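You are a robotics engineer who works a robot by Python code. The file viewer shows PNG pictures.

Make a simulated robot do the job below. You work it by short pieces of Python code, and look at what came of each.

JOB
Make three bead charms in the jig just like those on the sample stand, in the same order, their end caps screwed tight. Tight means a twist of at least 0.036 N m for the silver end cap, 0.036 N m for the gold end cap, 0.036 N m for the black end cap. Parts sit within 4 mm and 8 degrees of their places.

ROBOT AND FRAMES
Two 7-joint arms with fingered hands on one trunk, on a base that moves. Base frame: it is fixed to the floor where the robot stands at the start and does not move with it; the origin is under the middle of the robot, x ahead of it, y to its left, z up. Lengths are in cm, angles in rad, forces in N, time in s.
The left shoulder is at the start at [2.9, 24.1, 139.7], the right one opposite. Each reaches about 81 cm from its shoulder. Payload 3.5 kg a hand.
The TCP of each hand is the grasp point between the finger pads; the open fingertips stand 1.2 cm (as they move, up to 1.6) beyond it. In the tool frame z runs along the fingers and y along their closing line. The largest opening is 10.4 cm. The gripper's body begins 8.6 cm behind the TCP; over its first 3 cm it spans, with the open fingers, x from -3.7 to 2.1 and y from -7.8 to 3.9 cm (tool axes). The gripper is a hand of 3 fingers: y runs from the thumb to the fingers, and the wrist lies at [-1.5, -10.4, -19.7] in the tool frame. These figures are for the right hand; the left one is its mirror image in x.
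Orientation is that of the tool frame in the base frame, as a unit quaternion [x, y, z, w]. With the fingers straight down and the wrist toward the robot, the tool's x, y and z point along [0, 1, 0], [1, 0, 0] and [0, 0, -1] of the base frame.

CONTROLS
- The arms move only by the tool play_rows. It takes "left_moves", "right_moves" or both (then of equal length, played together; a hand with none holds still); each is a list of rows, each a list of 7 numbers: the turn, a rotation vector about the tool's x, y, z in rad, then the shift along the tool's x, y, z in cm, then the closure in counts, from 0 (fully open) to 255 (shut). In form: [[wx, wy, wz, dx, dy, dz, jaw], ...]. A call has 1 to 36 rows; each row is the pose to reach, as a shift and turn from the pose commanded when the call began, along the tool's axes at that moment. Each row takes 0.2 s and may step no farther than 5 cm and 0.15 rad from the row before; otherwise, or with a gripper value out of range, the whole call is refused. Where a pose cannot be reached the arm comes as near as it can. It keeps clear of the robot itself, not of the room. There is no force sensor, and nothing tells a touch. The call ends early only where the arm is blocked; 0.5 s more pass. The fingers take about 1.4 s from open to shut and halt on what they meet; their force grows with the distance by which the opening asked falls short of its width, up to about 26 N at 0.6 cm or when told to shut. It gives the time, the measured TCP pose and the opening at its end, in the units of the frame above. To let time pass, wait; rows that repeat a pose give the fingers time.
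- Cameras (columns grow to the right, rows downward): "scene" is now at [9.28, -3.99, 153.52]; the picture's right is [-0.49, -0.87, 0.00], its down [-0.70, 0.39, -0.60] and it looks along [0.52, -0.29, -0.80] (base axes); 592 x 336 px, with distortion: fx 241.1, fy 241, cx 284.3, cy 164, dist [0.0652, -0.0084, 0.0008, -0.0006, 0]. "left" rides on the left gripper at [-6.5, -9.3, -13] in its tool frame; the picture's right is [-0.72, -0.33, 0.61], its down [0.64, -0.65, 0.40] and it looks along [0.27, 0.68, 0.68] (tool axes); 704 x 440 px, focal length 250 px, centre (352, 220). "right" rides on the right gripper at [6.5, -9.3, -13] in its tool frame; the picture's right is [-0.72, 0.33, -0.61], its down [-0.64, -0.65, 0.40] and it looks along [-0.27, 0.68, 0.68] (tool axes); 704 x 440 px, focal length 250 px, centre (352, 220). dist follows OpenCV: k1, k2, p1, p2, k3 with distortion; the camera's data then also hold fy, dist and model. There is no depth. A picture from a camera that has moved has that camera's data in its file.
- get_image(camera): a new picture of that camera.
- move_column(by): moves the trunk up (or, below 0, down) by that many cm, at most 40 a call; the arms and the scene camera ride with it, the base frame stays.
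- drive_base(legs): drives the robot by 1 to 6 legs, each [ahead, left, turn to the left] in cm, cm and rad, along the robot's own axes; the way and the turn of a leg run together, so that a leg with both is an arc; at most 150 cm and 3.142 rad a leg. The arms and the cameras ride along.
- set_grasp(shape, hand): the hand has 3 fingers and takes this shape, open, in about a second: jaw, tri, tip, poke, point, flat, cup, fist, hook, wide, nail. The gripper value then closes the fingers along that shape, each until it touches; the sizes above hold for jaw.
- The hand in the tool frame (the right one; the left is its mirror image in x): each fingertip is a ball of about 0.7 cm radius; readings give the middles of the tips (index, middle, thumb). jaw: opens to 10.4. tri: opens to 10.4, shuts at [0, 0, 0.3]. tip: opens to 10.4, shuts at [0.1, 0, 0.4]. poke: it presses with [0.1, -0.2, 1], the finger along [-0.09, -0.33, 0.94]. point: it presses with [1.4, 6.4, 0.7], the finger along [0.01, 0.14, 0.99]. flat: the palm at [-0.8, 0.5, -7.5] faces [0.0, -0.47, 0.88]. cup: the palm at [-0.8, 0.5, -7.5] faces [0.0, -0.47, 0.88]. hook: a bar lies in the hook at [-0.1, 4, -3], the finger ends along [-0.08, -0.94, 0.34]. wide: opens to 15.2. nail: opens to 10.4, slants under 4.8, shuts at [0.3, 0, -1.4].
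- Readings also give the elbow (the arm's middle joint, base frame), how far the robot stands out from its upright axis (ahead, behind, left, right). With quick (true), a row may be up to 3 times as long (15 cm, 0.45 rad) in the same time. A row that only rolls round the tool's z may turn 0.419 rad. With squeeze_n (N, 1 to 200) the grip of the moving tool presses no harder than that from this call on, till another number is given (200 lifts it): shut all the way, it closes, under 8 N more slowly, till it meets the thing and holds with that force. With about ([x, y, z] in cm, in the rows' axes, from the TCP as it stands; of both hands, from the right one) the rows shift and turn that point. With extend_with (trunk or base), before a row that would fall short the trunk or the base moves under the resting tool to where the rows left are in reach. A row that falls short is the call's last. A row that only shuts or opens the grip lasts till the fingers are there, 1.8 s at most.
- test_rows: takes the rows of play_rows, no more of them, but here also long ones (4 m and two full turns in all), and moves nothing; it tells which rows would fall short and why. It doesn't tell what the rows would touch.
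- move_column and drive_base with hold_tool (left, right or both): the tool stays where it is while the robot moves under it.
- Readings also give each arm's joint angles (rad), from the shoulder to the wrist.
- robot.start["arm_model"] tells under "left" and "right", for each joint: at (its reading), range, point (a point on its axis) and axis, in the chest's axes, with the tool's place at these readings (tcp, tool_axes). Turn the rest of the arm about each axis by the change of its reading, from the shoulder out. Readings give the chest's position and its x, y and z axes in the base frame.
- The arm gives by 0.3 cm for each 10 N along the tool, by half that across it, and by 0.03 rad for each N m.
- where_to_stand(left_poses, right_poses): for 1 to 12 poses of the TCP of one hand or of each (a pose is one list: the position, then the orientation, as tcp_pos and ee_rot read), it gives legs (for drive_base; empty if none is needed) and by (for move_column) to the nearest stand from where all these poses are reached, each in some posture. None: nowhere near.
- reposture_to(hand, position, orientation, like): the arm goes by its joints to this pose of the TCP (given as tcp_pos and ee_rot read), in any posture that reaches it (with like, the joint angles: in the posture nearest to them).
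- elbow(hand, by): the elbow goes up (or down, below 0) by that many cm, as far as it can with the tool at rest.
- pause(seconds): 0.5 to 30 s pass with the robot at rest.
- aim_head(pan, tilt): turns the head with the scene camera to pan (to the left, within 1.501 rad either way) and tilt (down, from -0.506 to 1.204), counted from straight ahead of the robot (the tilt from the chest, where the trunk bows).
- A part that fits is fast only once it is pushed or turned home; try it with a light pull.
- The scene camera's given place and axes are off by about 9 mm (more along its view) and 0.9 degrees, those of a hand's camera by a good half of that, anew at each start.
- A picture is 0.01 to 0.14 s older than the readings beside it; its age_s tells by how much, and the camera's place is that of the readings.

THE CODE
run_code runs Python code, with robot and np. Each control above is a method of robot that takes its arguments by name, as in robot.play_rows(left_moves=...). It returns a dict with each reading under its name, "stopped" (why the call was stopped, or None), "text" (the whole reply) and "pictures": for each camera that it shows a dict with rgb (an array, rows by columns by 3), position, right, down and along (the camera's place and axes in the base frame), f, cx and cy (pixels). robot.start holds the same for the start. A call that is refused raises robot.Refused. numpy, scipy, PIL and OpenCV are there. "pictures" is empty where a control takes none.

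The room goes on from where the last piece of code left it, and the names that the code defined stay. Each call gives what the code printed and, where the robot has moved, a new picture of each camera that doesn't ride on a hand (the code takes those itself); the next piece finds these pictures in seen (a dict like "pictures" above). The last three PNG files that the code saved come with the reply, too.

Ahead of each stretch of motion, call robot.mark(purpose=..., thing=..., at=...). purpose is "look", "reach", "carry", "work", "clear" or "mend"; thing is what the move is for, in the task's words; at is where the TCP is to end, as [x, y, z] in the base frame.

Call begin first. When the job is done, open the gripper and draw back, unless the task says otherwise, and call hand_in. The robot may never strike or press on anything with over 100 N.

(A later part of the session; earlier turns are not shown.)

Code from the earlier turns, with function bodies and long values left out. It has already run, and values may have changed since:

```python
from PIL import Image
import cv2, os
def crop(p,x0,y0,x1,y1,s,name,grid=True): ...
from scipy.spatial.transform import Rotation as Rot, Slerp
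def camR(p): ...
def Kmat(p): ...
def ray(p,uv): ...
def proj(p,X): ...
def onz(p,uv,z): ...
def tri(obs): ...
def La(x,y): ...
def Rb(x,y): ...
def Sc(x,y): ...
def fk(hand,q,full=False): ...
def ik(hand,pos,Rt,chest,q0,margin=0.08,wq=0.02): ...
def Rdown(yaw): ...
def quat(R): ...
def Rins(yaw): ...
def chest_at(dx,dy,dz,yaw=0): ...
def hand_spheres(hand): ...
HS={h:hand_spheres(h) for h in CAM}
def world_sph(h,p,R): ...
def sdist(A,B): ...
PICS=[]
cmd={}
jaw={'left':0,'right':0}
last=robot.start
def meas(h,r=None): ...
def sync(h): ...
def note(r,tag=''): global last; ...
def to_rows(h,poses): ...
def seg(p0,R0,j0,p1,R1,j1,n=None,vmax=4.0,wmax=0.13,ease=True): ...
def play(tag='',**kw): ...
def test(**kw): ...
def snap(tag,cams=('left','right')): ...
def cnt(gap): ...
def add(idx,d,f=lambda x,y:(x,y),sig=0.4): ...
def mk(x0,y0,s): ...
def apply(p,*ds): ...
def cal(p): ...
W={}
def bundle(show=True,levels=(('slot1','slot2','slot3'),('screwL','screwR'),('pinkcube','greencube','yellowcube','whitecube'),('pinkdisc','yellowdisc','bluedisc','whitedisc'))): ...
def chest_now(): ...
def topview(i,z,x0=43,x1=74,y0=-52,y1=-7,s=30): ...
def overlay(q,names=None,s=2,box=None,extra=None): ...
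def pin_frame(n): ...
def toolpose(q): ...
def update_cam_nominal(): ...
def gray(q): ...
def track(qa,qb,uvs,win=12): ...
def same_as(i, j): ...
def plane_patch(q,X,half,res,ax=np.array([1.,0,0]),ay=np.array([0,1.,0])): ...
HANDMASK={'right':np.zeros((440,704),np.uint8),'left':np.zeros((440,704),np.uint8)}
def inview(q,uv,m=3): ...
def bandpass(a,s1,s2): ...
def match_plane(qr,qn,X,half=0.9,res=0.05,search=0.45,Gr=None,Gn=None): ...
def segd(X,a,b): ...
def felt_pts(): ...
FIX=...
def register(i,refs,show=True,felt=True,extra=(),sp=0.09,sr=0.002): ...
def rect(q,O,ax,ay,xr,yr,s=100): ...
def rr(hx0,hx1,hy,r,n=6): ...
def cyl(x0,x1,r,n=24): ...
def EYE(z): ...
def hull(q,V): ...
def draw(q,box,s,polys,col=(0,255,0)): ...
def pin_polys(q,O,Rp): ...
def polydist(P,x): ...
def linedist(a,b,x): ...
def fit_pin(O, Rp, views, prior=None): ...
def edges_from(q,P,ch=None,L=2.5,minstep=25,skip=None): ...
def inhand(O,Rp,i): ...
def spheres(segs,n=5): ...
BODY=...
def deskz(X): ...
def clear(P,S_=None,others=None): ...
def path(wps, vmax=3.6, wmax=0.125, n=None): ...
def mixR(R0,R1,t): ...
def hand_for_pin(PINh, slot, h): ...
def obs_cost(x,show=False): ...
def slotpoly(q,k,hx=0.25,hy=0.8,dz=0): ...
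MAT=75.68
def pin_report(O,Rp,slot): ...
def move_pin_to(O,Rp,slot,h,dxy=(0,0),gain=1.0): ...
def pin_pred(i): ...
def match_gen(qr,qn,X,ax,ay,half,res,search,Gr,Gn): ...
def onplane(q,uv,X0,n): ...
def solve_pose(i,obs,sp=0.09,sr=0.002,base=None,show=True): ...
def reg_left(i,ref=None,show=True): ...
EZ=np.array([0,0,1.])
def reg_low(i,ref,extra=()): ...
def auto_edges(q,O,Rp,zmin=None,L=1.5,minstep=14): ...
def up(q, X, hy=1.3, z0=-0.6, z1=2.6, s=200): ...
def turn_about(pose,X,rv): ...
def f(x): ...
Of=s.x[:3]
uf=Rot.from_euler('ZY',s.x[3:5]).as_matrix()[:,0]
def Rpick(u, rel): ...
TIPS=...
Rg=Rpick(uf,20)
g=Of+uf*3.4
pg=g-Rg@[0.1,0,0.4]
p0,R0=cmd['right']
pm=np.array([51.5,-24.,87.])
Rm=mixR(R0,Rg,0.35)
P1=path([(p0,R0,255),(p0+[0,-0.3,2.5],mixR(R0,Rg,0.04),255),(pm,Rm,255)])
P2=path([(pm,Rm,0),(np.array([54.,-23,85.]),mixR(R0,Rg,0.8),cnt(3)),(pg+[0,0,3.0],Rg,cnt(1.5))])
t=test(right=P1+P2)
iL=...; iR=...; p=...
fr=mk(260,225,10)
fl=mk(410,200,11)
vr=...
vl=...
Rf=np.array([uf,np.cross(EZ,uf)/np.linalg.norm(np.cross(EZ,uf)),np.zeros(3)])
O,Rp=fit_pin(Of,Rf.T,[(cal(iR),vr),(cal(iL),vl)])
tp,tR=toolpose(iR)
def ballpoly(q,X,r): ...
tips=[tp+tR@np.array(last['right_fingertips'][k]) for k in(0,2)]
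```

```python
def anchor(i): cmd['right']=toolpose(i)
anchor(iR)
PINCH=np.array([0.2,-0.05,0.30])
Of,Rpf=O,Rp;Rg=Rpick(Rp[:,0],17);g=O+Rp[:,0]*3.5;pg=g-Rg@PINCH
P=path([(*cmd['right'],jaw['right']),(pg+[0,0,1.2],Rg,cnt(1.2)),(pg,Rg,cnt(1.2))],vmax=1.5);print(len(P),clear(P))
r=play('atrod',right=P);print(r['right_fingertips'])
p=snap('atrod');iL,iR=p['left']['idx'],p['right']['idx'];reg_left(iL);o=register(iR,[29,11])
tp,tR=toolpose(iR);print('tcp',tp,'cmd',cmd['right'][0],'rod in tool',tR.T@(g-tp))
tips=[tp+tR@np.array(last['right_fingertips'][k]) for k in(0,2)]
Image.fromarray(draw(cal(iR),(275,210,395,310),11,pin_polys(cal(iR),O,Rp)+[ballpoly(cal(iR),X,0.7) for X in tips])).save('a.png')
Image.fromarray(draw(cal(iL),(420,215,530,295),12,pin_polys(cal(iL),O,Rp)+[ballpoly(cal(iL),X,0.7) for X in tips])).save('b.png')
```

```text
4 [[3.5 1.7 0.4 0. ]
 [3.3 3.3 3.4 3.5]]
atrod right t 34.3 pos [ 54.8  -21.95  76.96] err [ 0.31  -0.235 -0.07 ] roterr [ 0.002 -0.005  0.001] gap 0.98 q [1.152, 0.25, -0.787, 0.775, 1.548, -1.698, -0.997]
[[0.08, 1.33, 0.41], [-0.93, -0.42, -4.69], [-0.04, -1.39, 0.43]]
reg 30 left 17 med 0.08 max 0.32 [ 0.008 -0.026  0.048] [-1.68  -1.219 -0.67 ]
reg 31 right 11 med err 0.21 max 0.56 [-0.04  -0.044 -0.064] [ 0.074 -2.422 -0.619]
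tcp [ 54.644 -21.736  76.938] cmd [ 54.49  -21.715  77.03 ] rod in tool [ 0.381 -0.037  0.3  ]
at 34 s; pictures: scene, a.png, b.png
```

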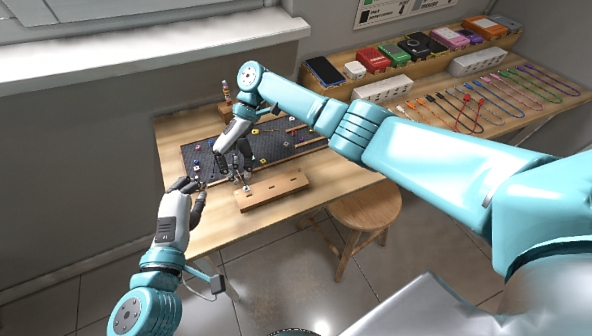

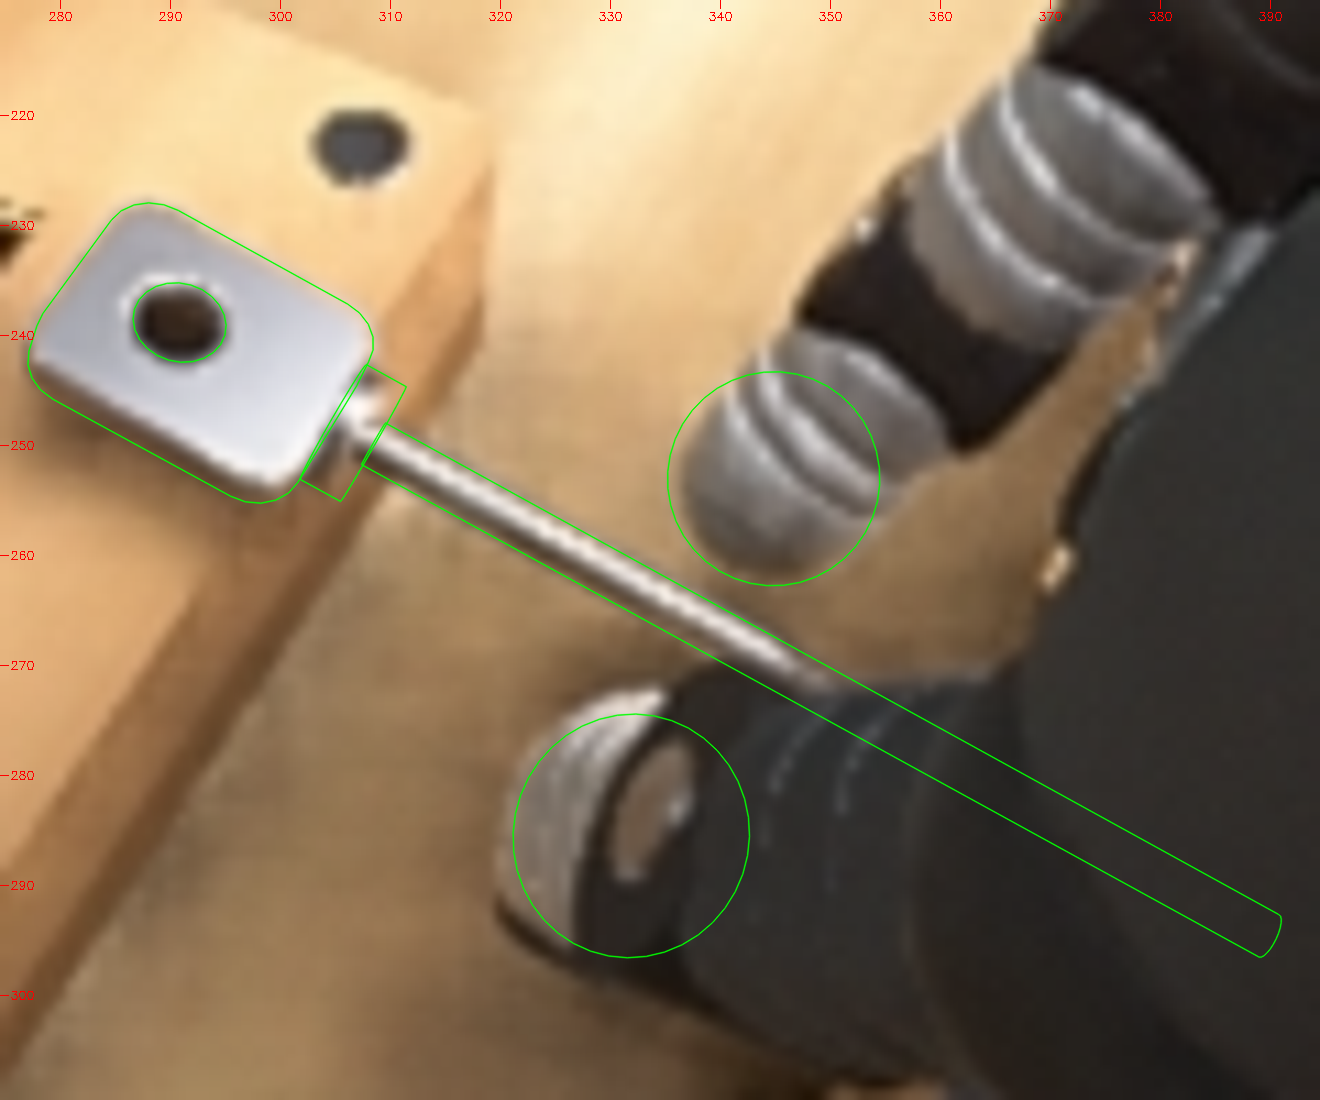

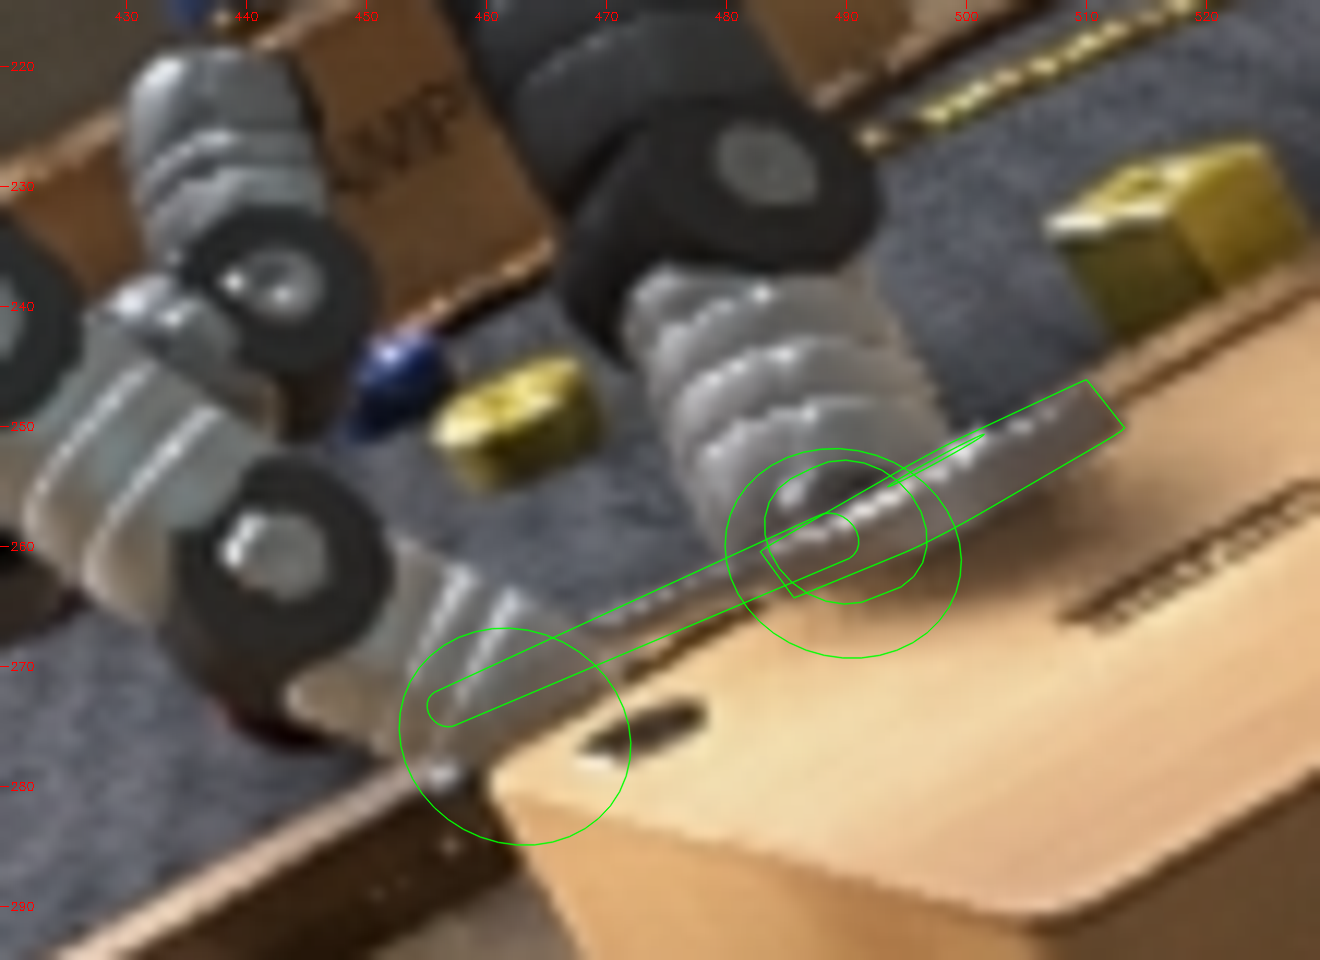

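```python
anchor(iR);p0,R0=cmd['right']
robot.mark(purpose='carry',thing='silver pin',at=[49.2,-21.5,81.5])
r=play('grip',right=[(p0,R0,255),(p0,R0,255),(p0+[0.1,0,0.6],R0,255),(p0+[0.1,0,1.6],R0,255),(p0+[0.1,0,2.6],R0,255)],squeeze_n=10);print(r['right_fingertips'])
p=snap('lifted');iL,iR=p['left']['idx'],p['right']['idx'];reg_left(iL);o=register(iR,[29,31,11])
tp0,tR0=toolpose(31);PIN=(tR0.T@(Of-tp0),tR0.T@Rpf);Op,Rpp=pin_pred(iR)
Image.fromarray(draw(cal(iR),(270,215,390,305),11,pin_polys(cal(iR),Op,Rpp))).save('a.png')
Image.fromarray(draw(cal(iL),(415,185,525,265),12,pin_polys(cal(iL),Op,Rpp))).save('b.png')
```

```text
grip right t 36.1 pos [ 55.   -21.94  79.49] err [ 0.256 -0.204 -0.048] roterr [-0.002 -0.001 -0.   ] gap 0.0 q [1.166, 0.272, -0.768, 0.857, 1.562, -1.733, -0.923]
[[0.17, 0.47, 0.35], [-0.93, -0.38, -5.67], [-0.09, -0.39, 0.2]]
reg 32 left 21 med 0.08 max 0.58 [ 0.016 -0.026  0.049] [-1.882 -1.237 -0.63 ]
reg 33 right 21 med err 0.16 max 0.51 [-0.095  0.019  0.044] [-2.031 -0.082 -1.476]
at 36 s; pictures: scene, a.png, b.png
```

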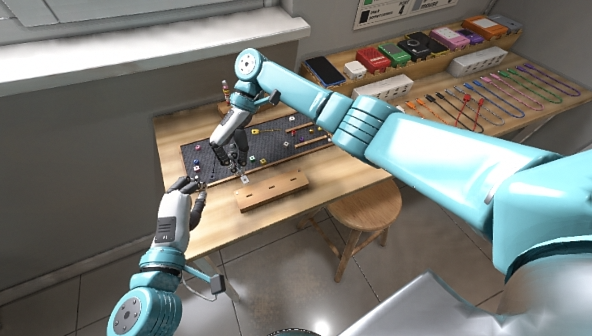

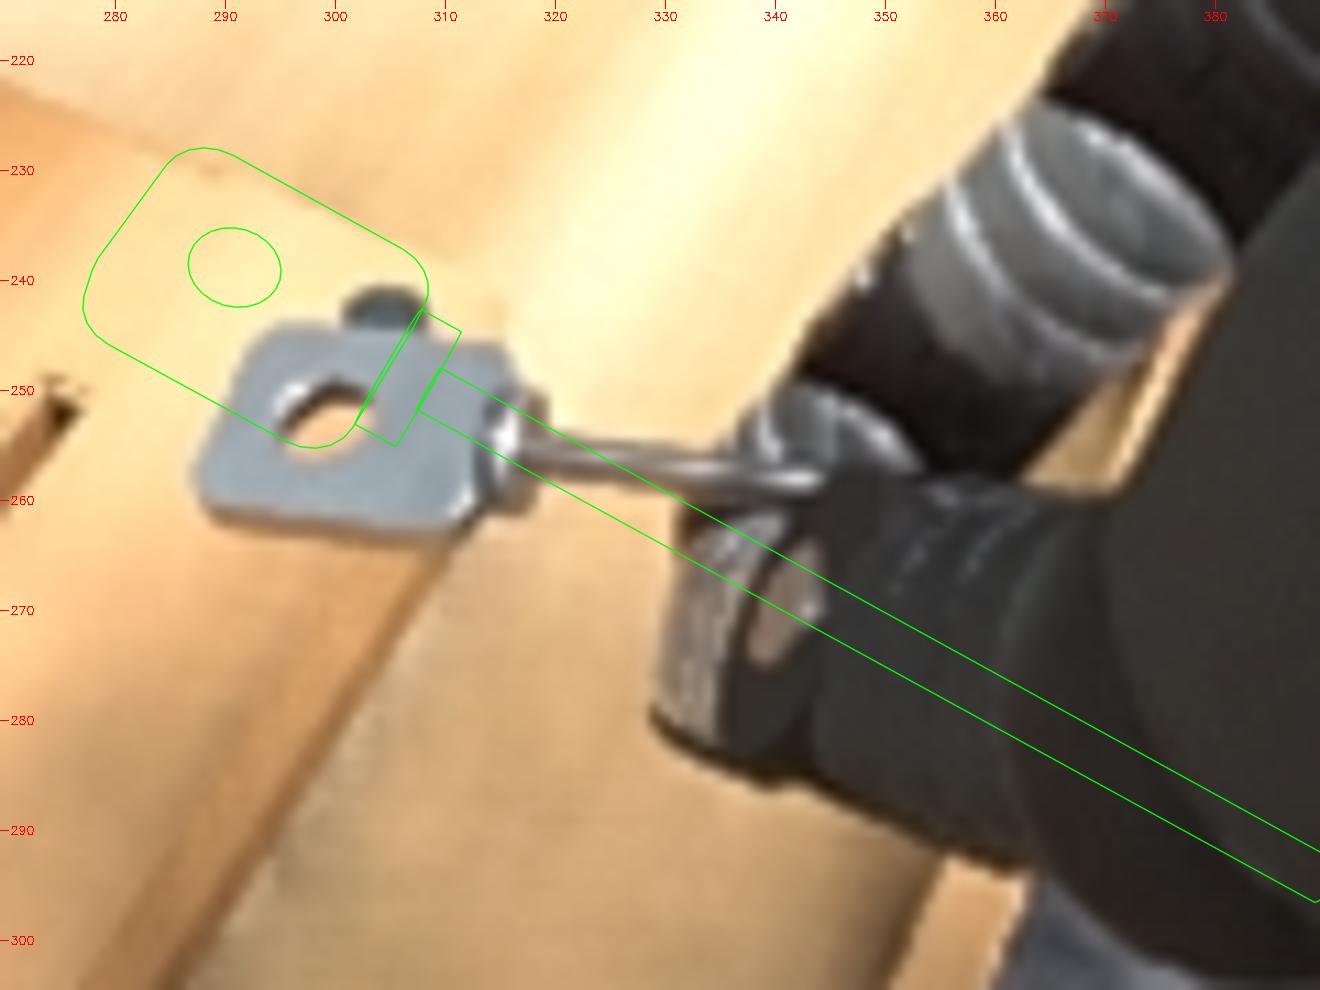

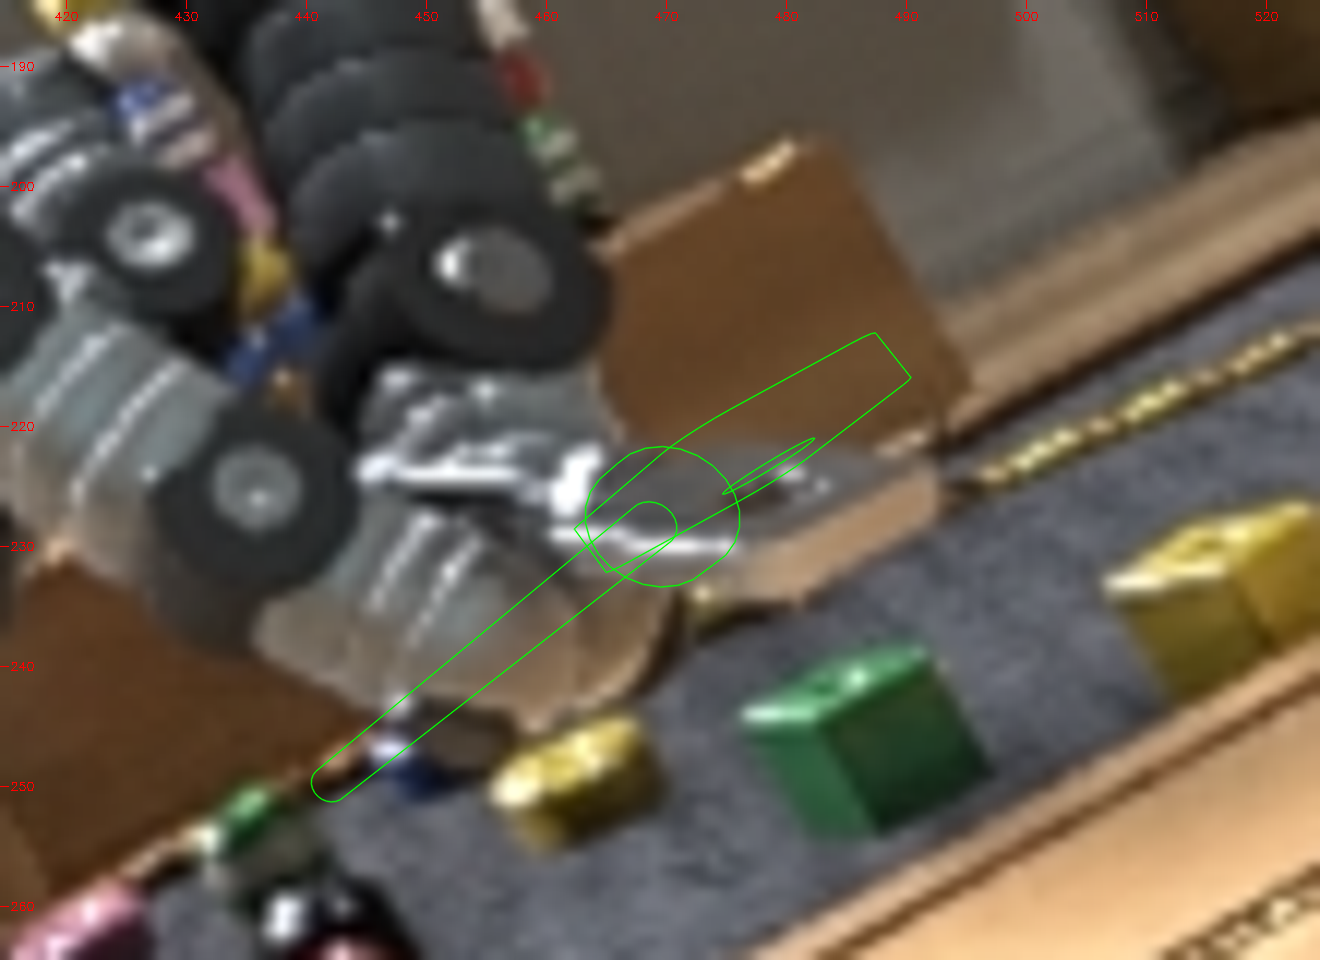

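```python
fr=mk(270,215,11);fl=mk(415,185,12)
vr=dict(eye=fr(325,418),edge=[fr(*z) for z in[(300,323),(470,341),(225,390),(200,450),(250,530),(400,545)]],rod=[fr(560,459),fr(700,473),fr(800,483)])
vl=dict(eye=fl(770,490),edge=[fl(*z) for z in[(850,572),(920,530),(720,440),(850,452),(760,605)]],rod=[fl(400,480),fl(510,488)])
O,Rp=fit_pin(Op+[0,0,-0.6],Rpp@Rot.from_euler('y',-25,degrees=True).as_matrix(),[(cal(iR),vr),(cal(iL),vl)]);print(O,Rp.T);PIN=inhand(O,Rp,iR);print('tip in hand',PIN[0]+7.8*PIN[1][:,0])
Image.fromarray(draw(cal(iR),(270,200,430,305),8,pin_polys(cal(iR),O,Rp))).save('a.png')
Image.fromarray(draw(cal(iL),(375,150,525,265),9,pin_polys(cal(iL),O,Rp))).save('b.png')
crop(seen['scene'],200,130,280,200,14,'c.png')
```

```text
fit cost 8.8 sd [0.02  0.015 0.012] [1.676 0.535 0.557] dil [-0.277  0.027]
[ 51.77  -21.943  79.728] [[ 0.96   0.047  0.275]
 [-0.054  0.998  0.019]
 [-0.273 -0.033  0.961]]
in hand eye [ 2.703 -0.419  1.368] axes [[-0.676, 0.097, -0.731], [0.1, 0.994, 0.04], [0.73, -0.046, -0.682]] rod at fingers [ 0.35  -0.081 -1.176] along 3.48
tip in hand [-2.568  0.338 -4.331]
at 36 s; pictures: a.png, b.png, c.png
```

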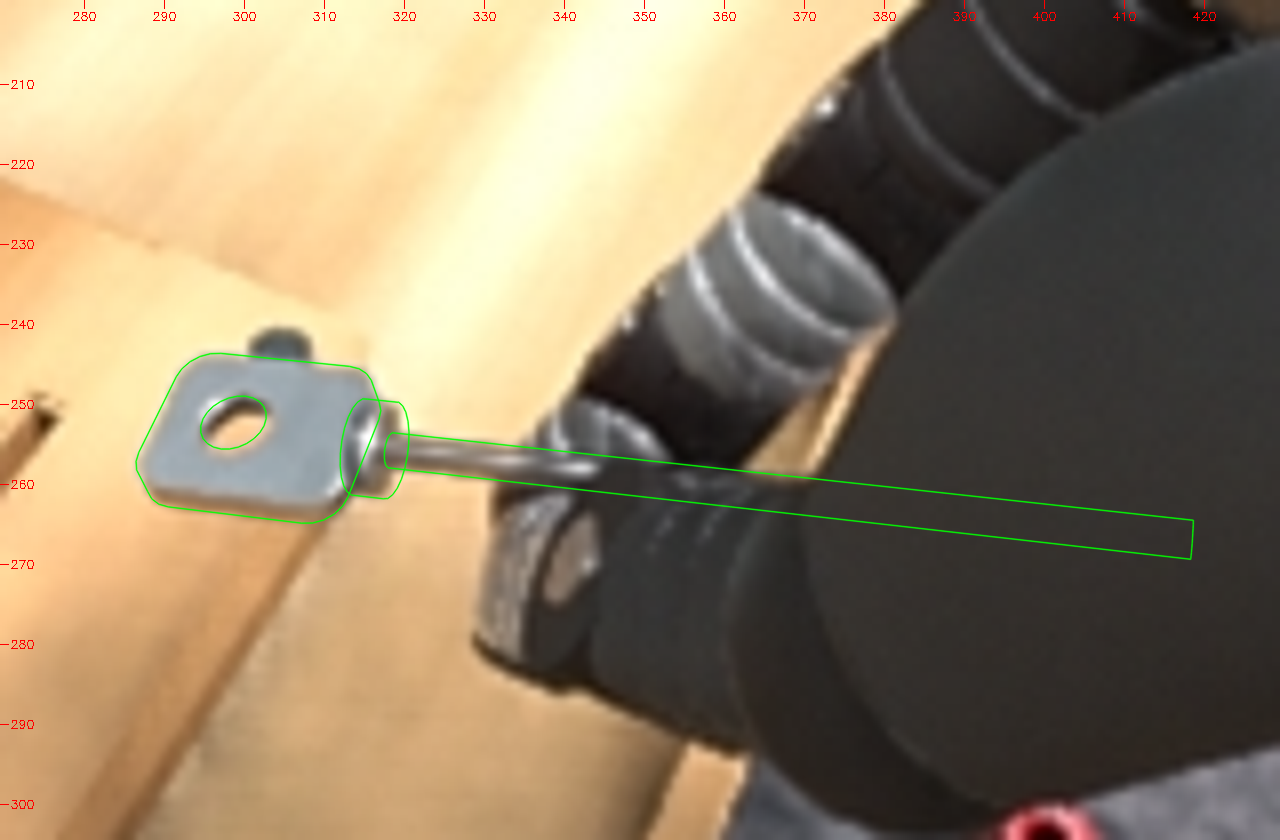

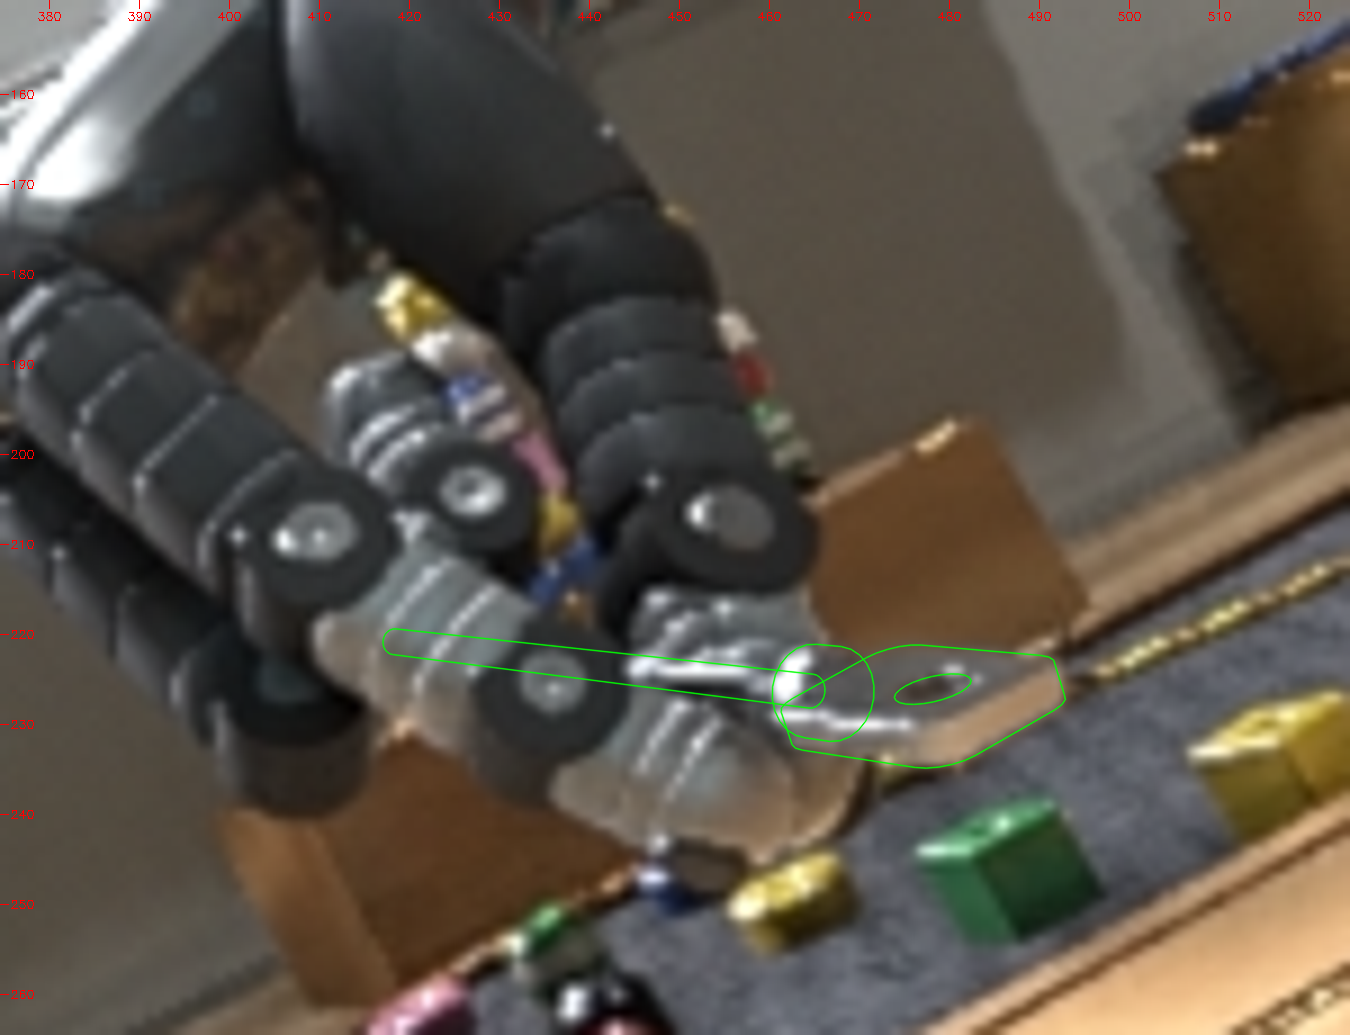

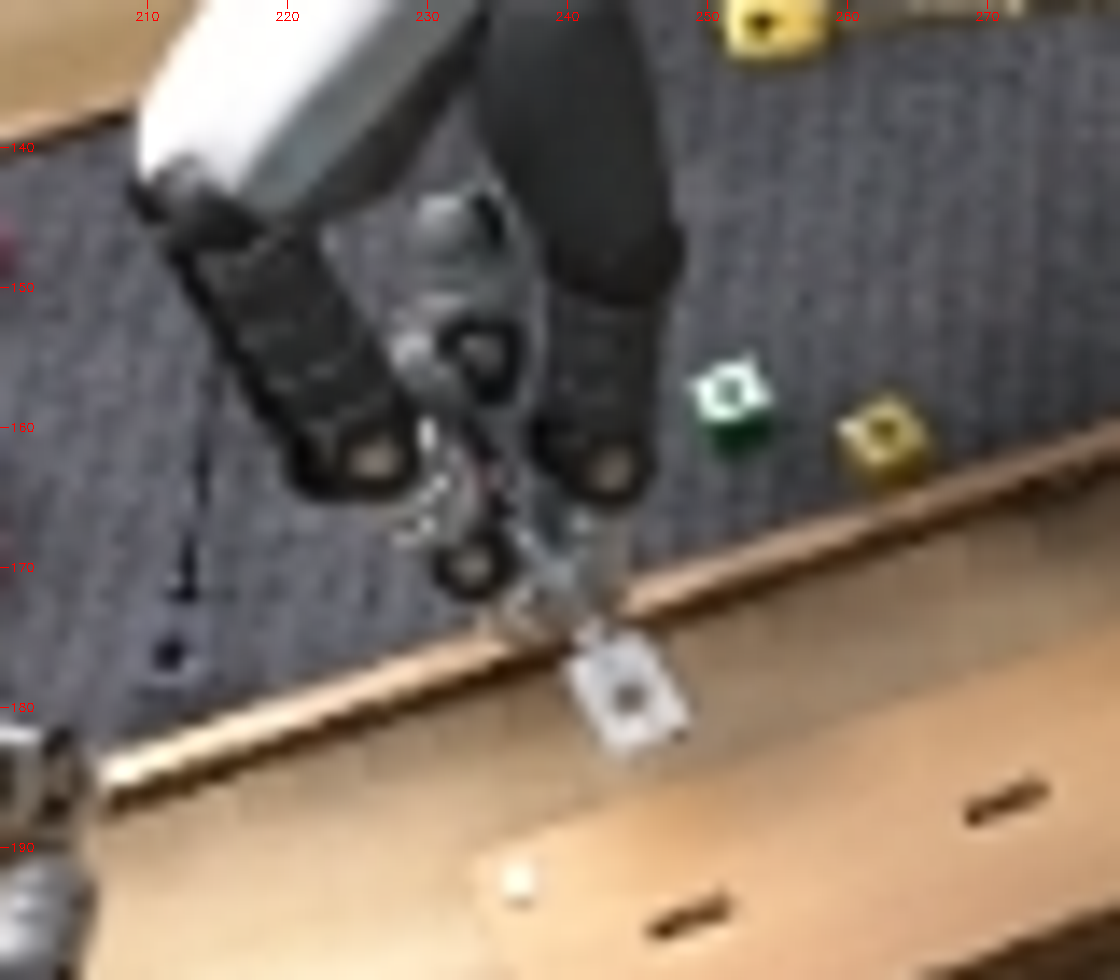

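```python
anchor(iR);p0,R0=cmd['right'];p1=p0+[-1.15,0.1,-2.35]
robot.mark(purpose='mend',thing='silver pin',at=list(map(float,p1)))
P=seg(p0,R0,255,p0+[-1.1,0.1,-0.9],R0,255,n=3)+seg(p0+[-1.1,0.1,-0.9],R0,255,p1,R0,255,n=3)+[(p1,R0,cnt(0.45)),(p1,R0,cnt(1.3))]
r=play('layback',right=P);print(r['right_fingertips'])
p=snap('laid');iL,iR=p['left']['idx'],p['right']['idx'];reg_left(iL);o=register(iR,[29,31,11])
Image.fromarray(draw(cal(iR),(275,205,395,305),11,pin_polys(cal(iR),Of,Rpf))).save('a.png')
Image.fromarray(draw(cal(iL),(420,215,530,295),12,pin_polys(cal(iL),Of,Rpf))).save('b.png')
```

```text
layback right t 38.8 pos [ 53.65 -21.81  77.18] err [-0.008 -0.229  0.032] roterr [ 0.001 -0.    -0.001] gap 1.14 q [1.101, 0.29, -0.768, 0.906, 1.55, -1.7, -0.93]
[[-0.06, 1.33, 0.45], [-0.92, -0.37, -4.71], [-0.02, -1.46, 0.28]]
reg 34 left 16 med 0.05 max 0.35 [ 0.01  -0.03   0.043] [-1.8   -1.239 -0.78 ]
reg 35 right 16 med err 0.18 max 0.4 [-0.184  0.004  0.056] [-0.077 -2.085  0.377]
at 39 s; pictures: scene, a.png, b.png
```

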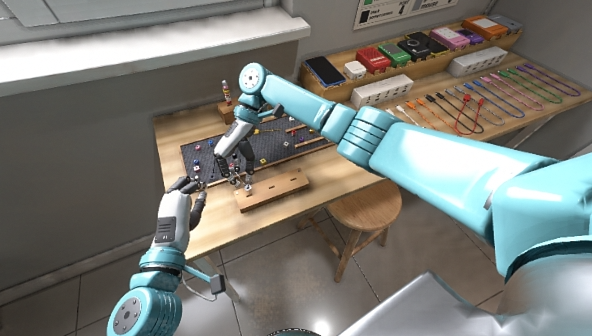

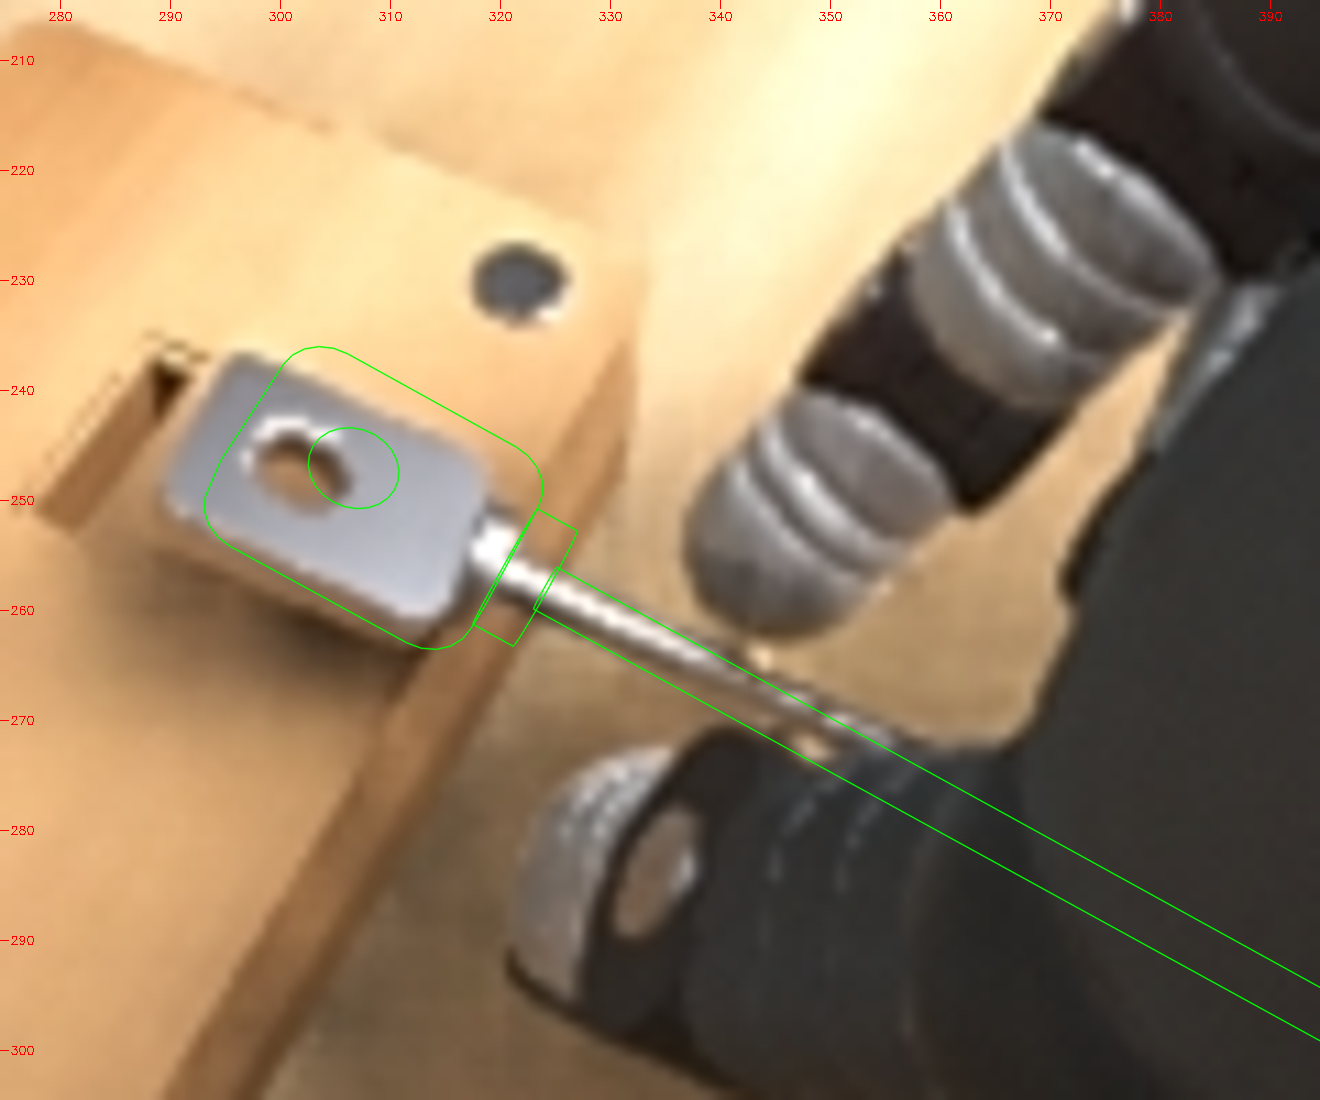

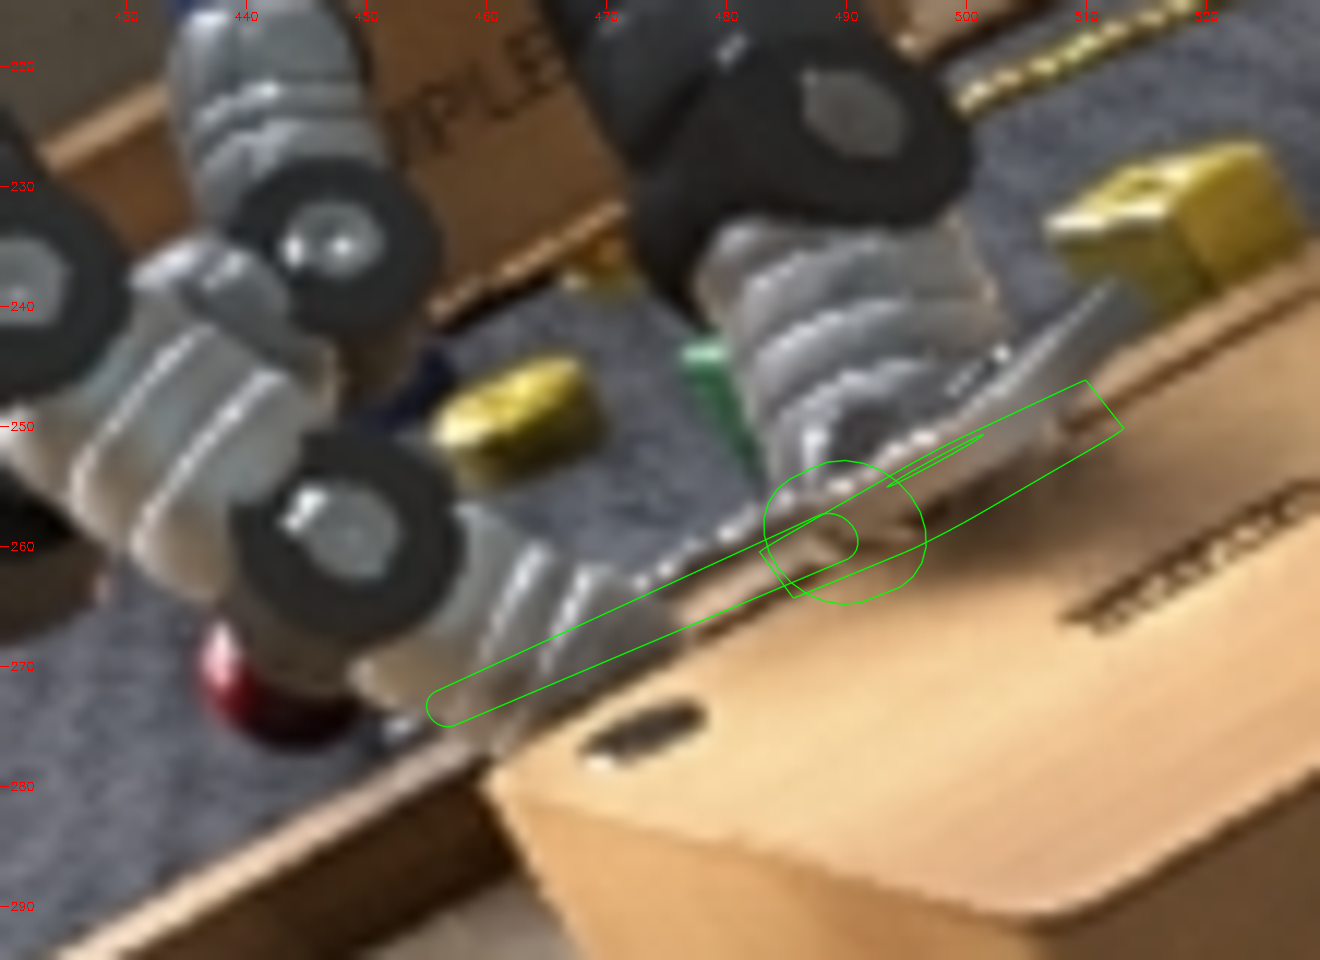

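```python
fr=mk(275,205,11);fl=mk(420,215,12)
vr=dict(eye=fr(297,468),edge=[fr(*z) for z in[(300,368),(440,428),(195,410),(170,460),(250,585),(370,640)]],rod=[fr(560,598),fr(680,652),fr(800,707),fr(880,745)])
vl=dict(edge=[fl(*z) for z in[(1135,290),(1150,320),(1100,385),(1000,470),(1050,325)]],rod=[fl(660,587),fl(750,540)])
O,Rp=fit_pin(Of+[-0.3,0,0.3],Rpf@Rot.from_euler('x',-18,degrees=True).as_matrix(),[(cal(iR),vr),(cal(iL),vl)],prior=lambda o,Rq:np.array([((o+7.8*Rq[:,0])[2]-(MAT+0.14))/0.15]));print(O,Rp.T,'tip',O+7.8*Rp[:,0])
Of,Rpf=O,Rp
Image.fromarray(draw(cal(iR),(275,205,395,305),11,pin_polys(cal(iR),Of,Rpf))).save('a.png')
Image.fromarray(draw(cal(iL),(420,215,530,295),12,pin_polys(cal(iL),Of,Rpf))).save('b.png')
# tray rim: front outer top edge and height
f13=lambda x,y:(x/2-.25,y/2-.25)
crop(PICS[20],335,300,420,365,14,'c.png')
```

```text
fit cost 6.1 sd [0.016 0.015 0.014] [1.703 0.376 0.51 ] dil [0.03  0.031]
[ 50.558 -21.902  78.049] [[ 0.961  0.06  -0.27 ]
 [-0.086  0.993 -0.086]
 [ 0.263  0.106  0.959]] tip [ 58.054 -21.433  75.943]
at 39 s; pictures: a.png, b.png, c.png
```

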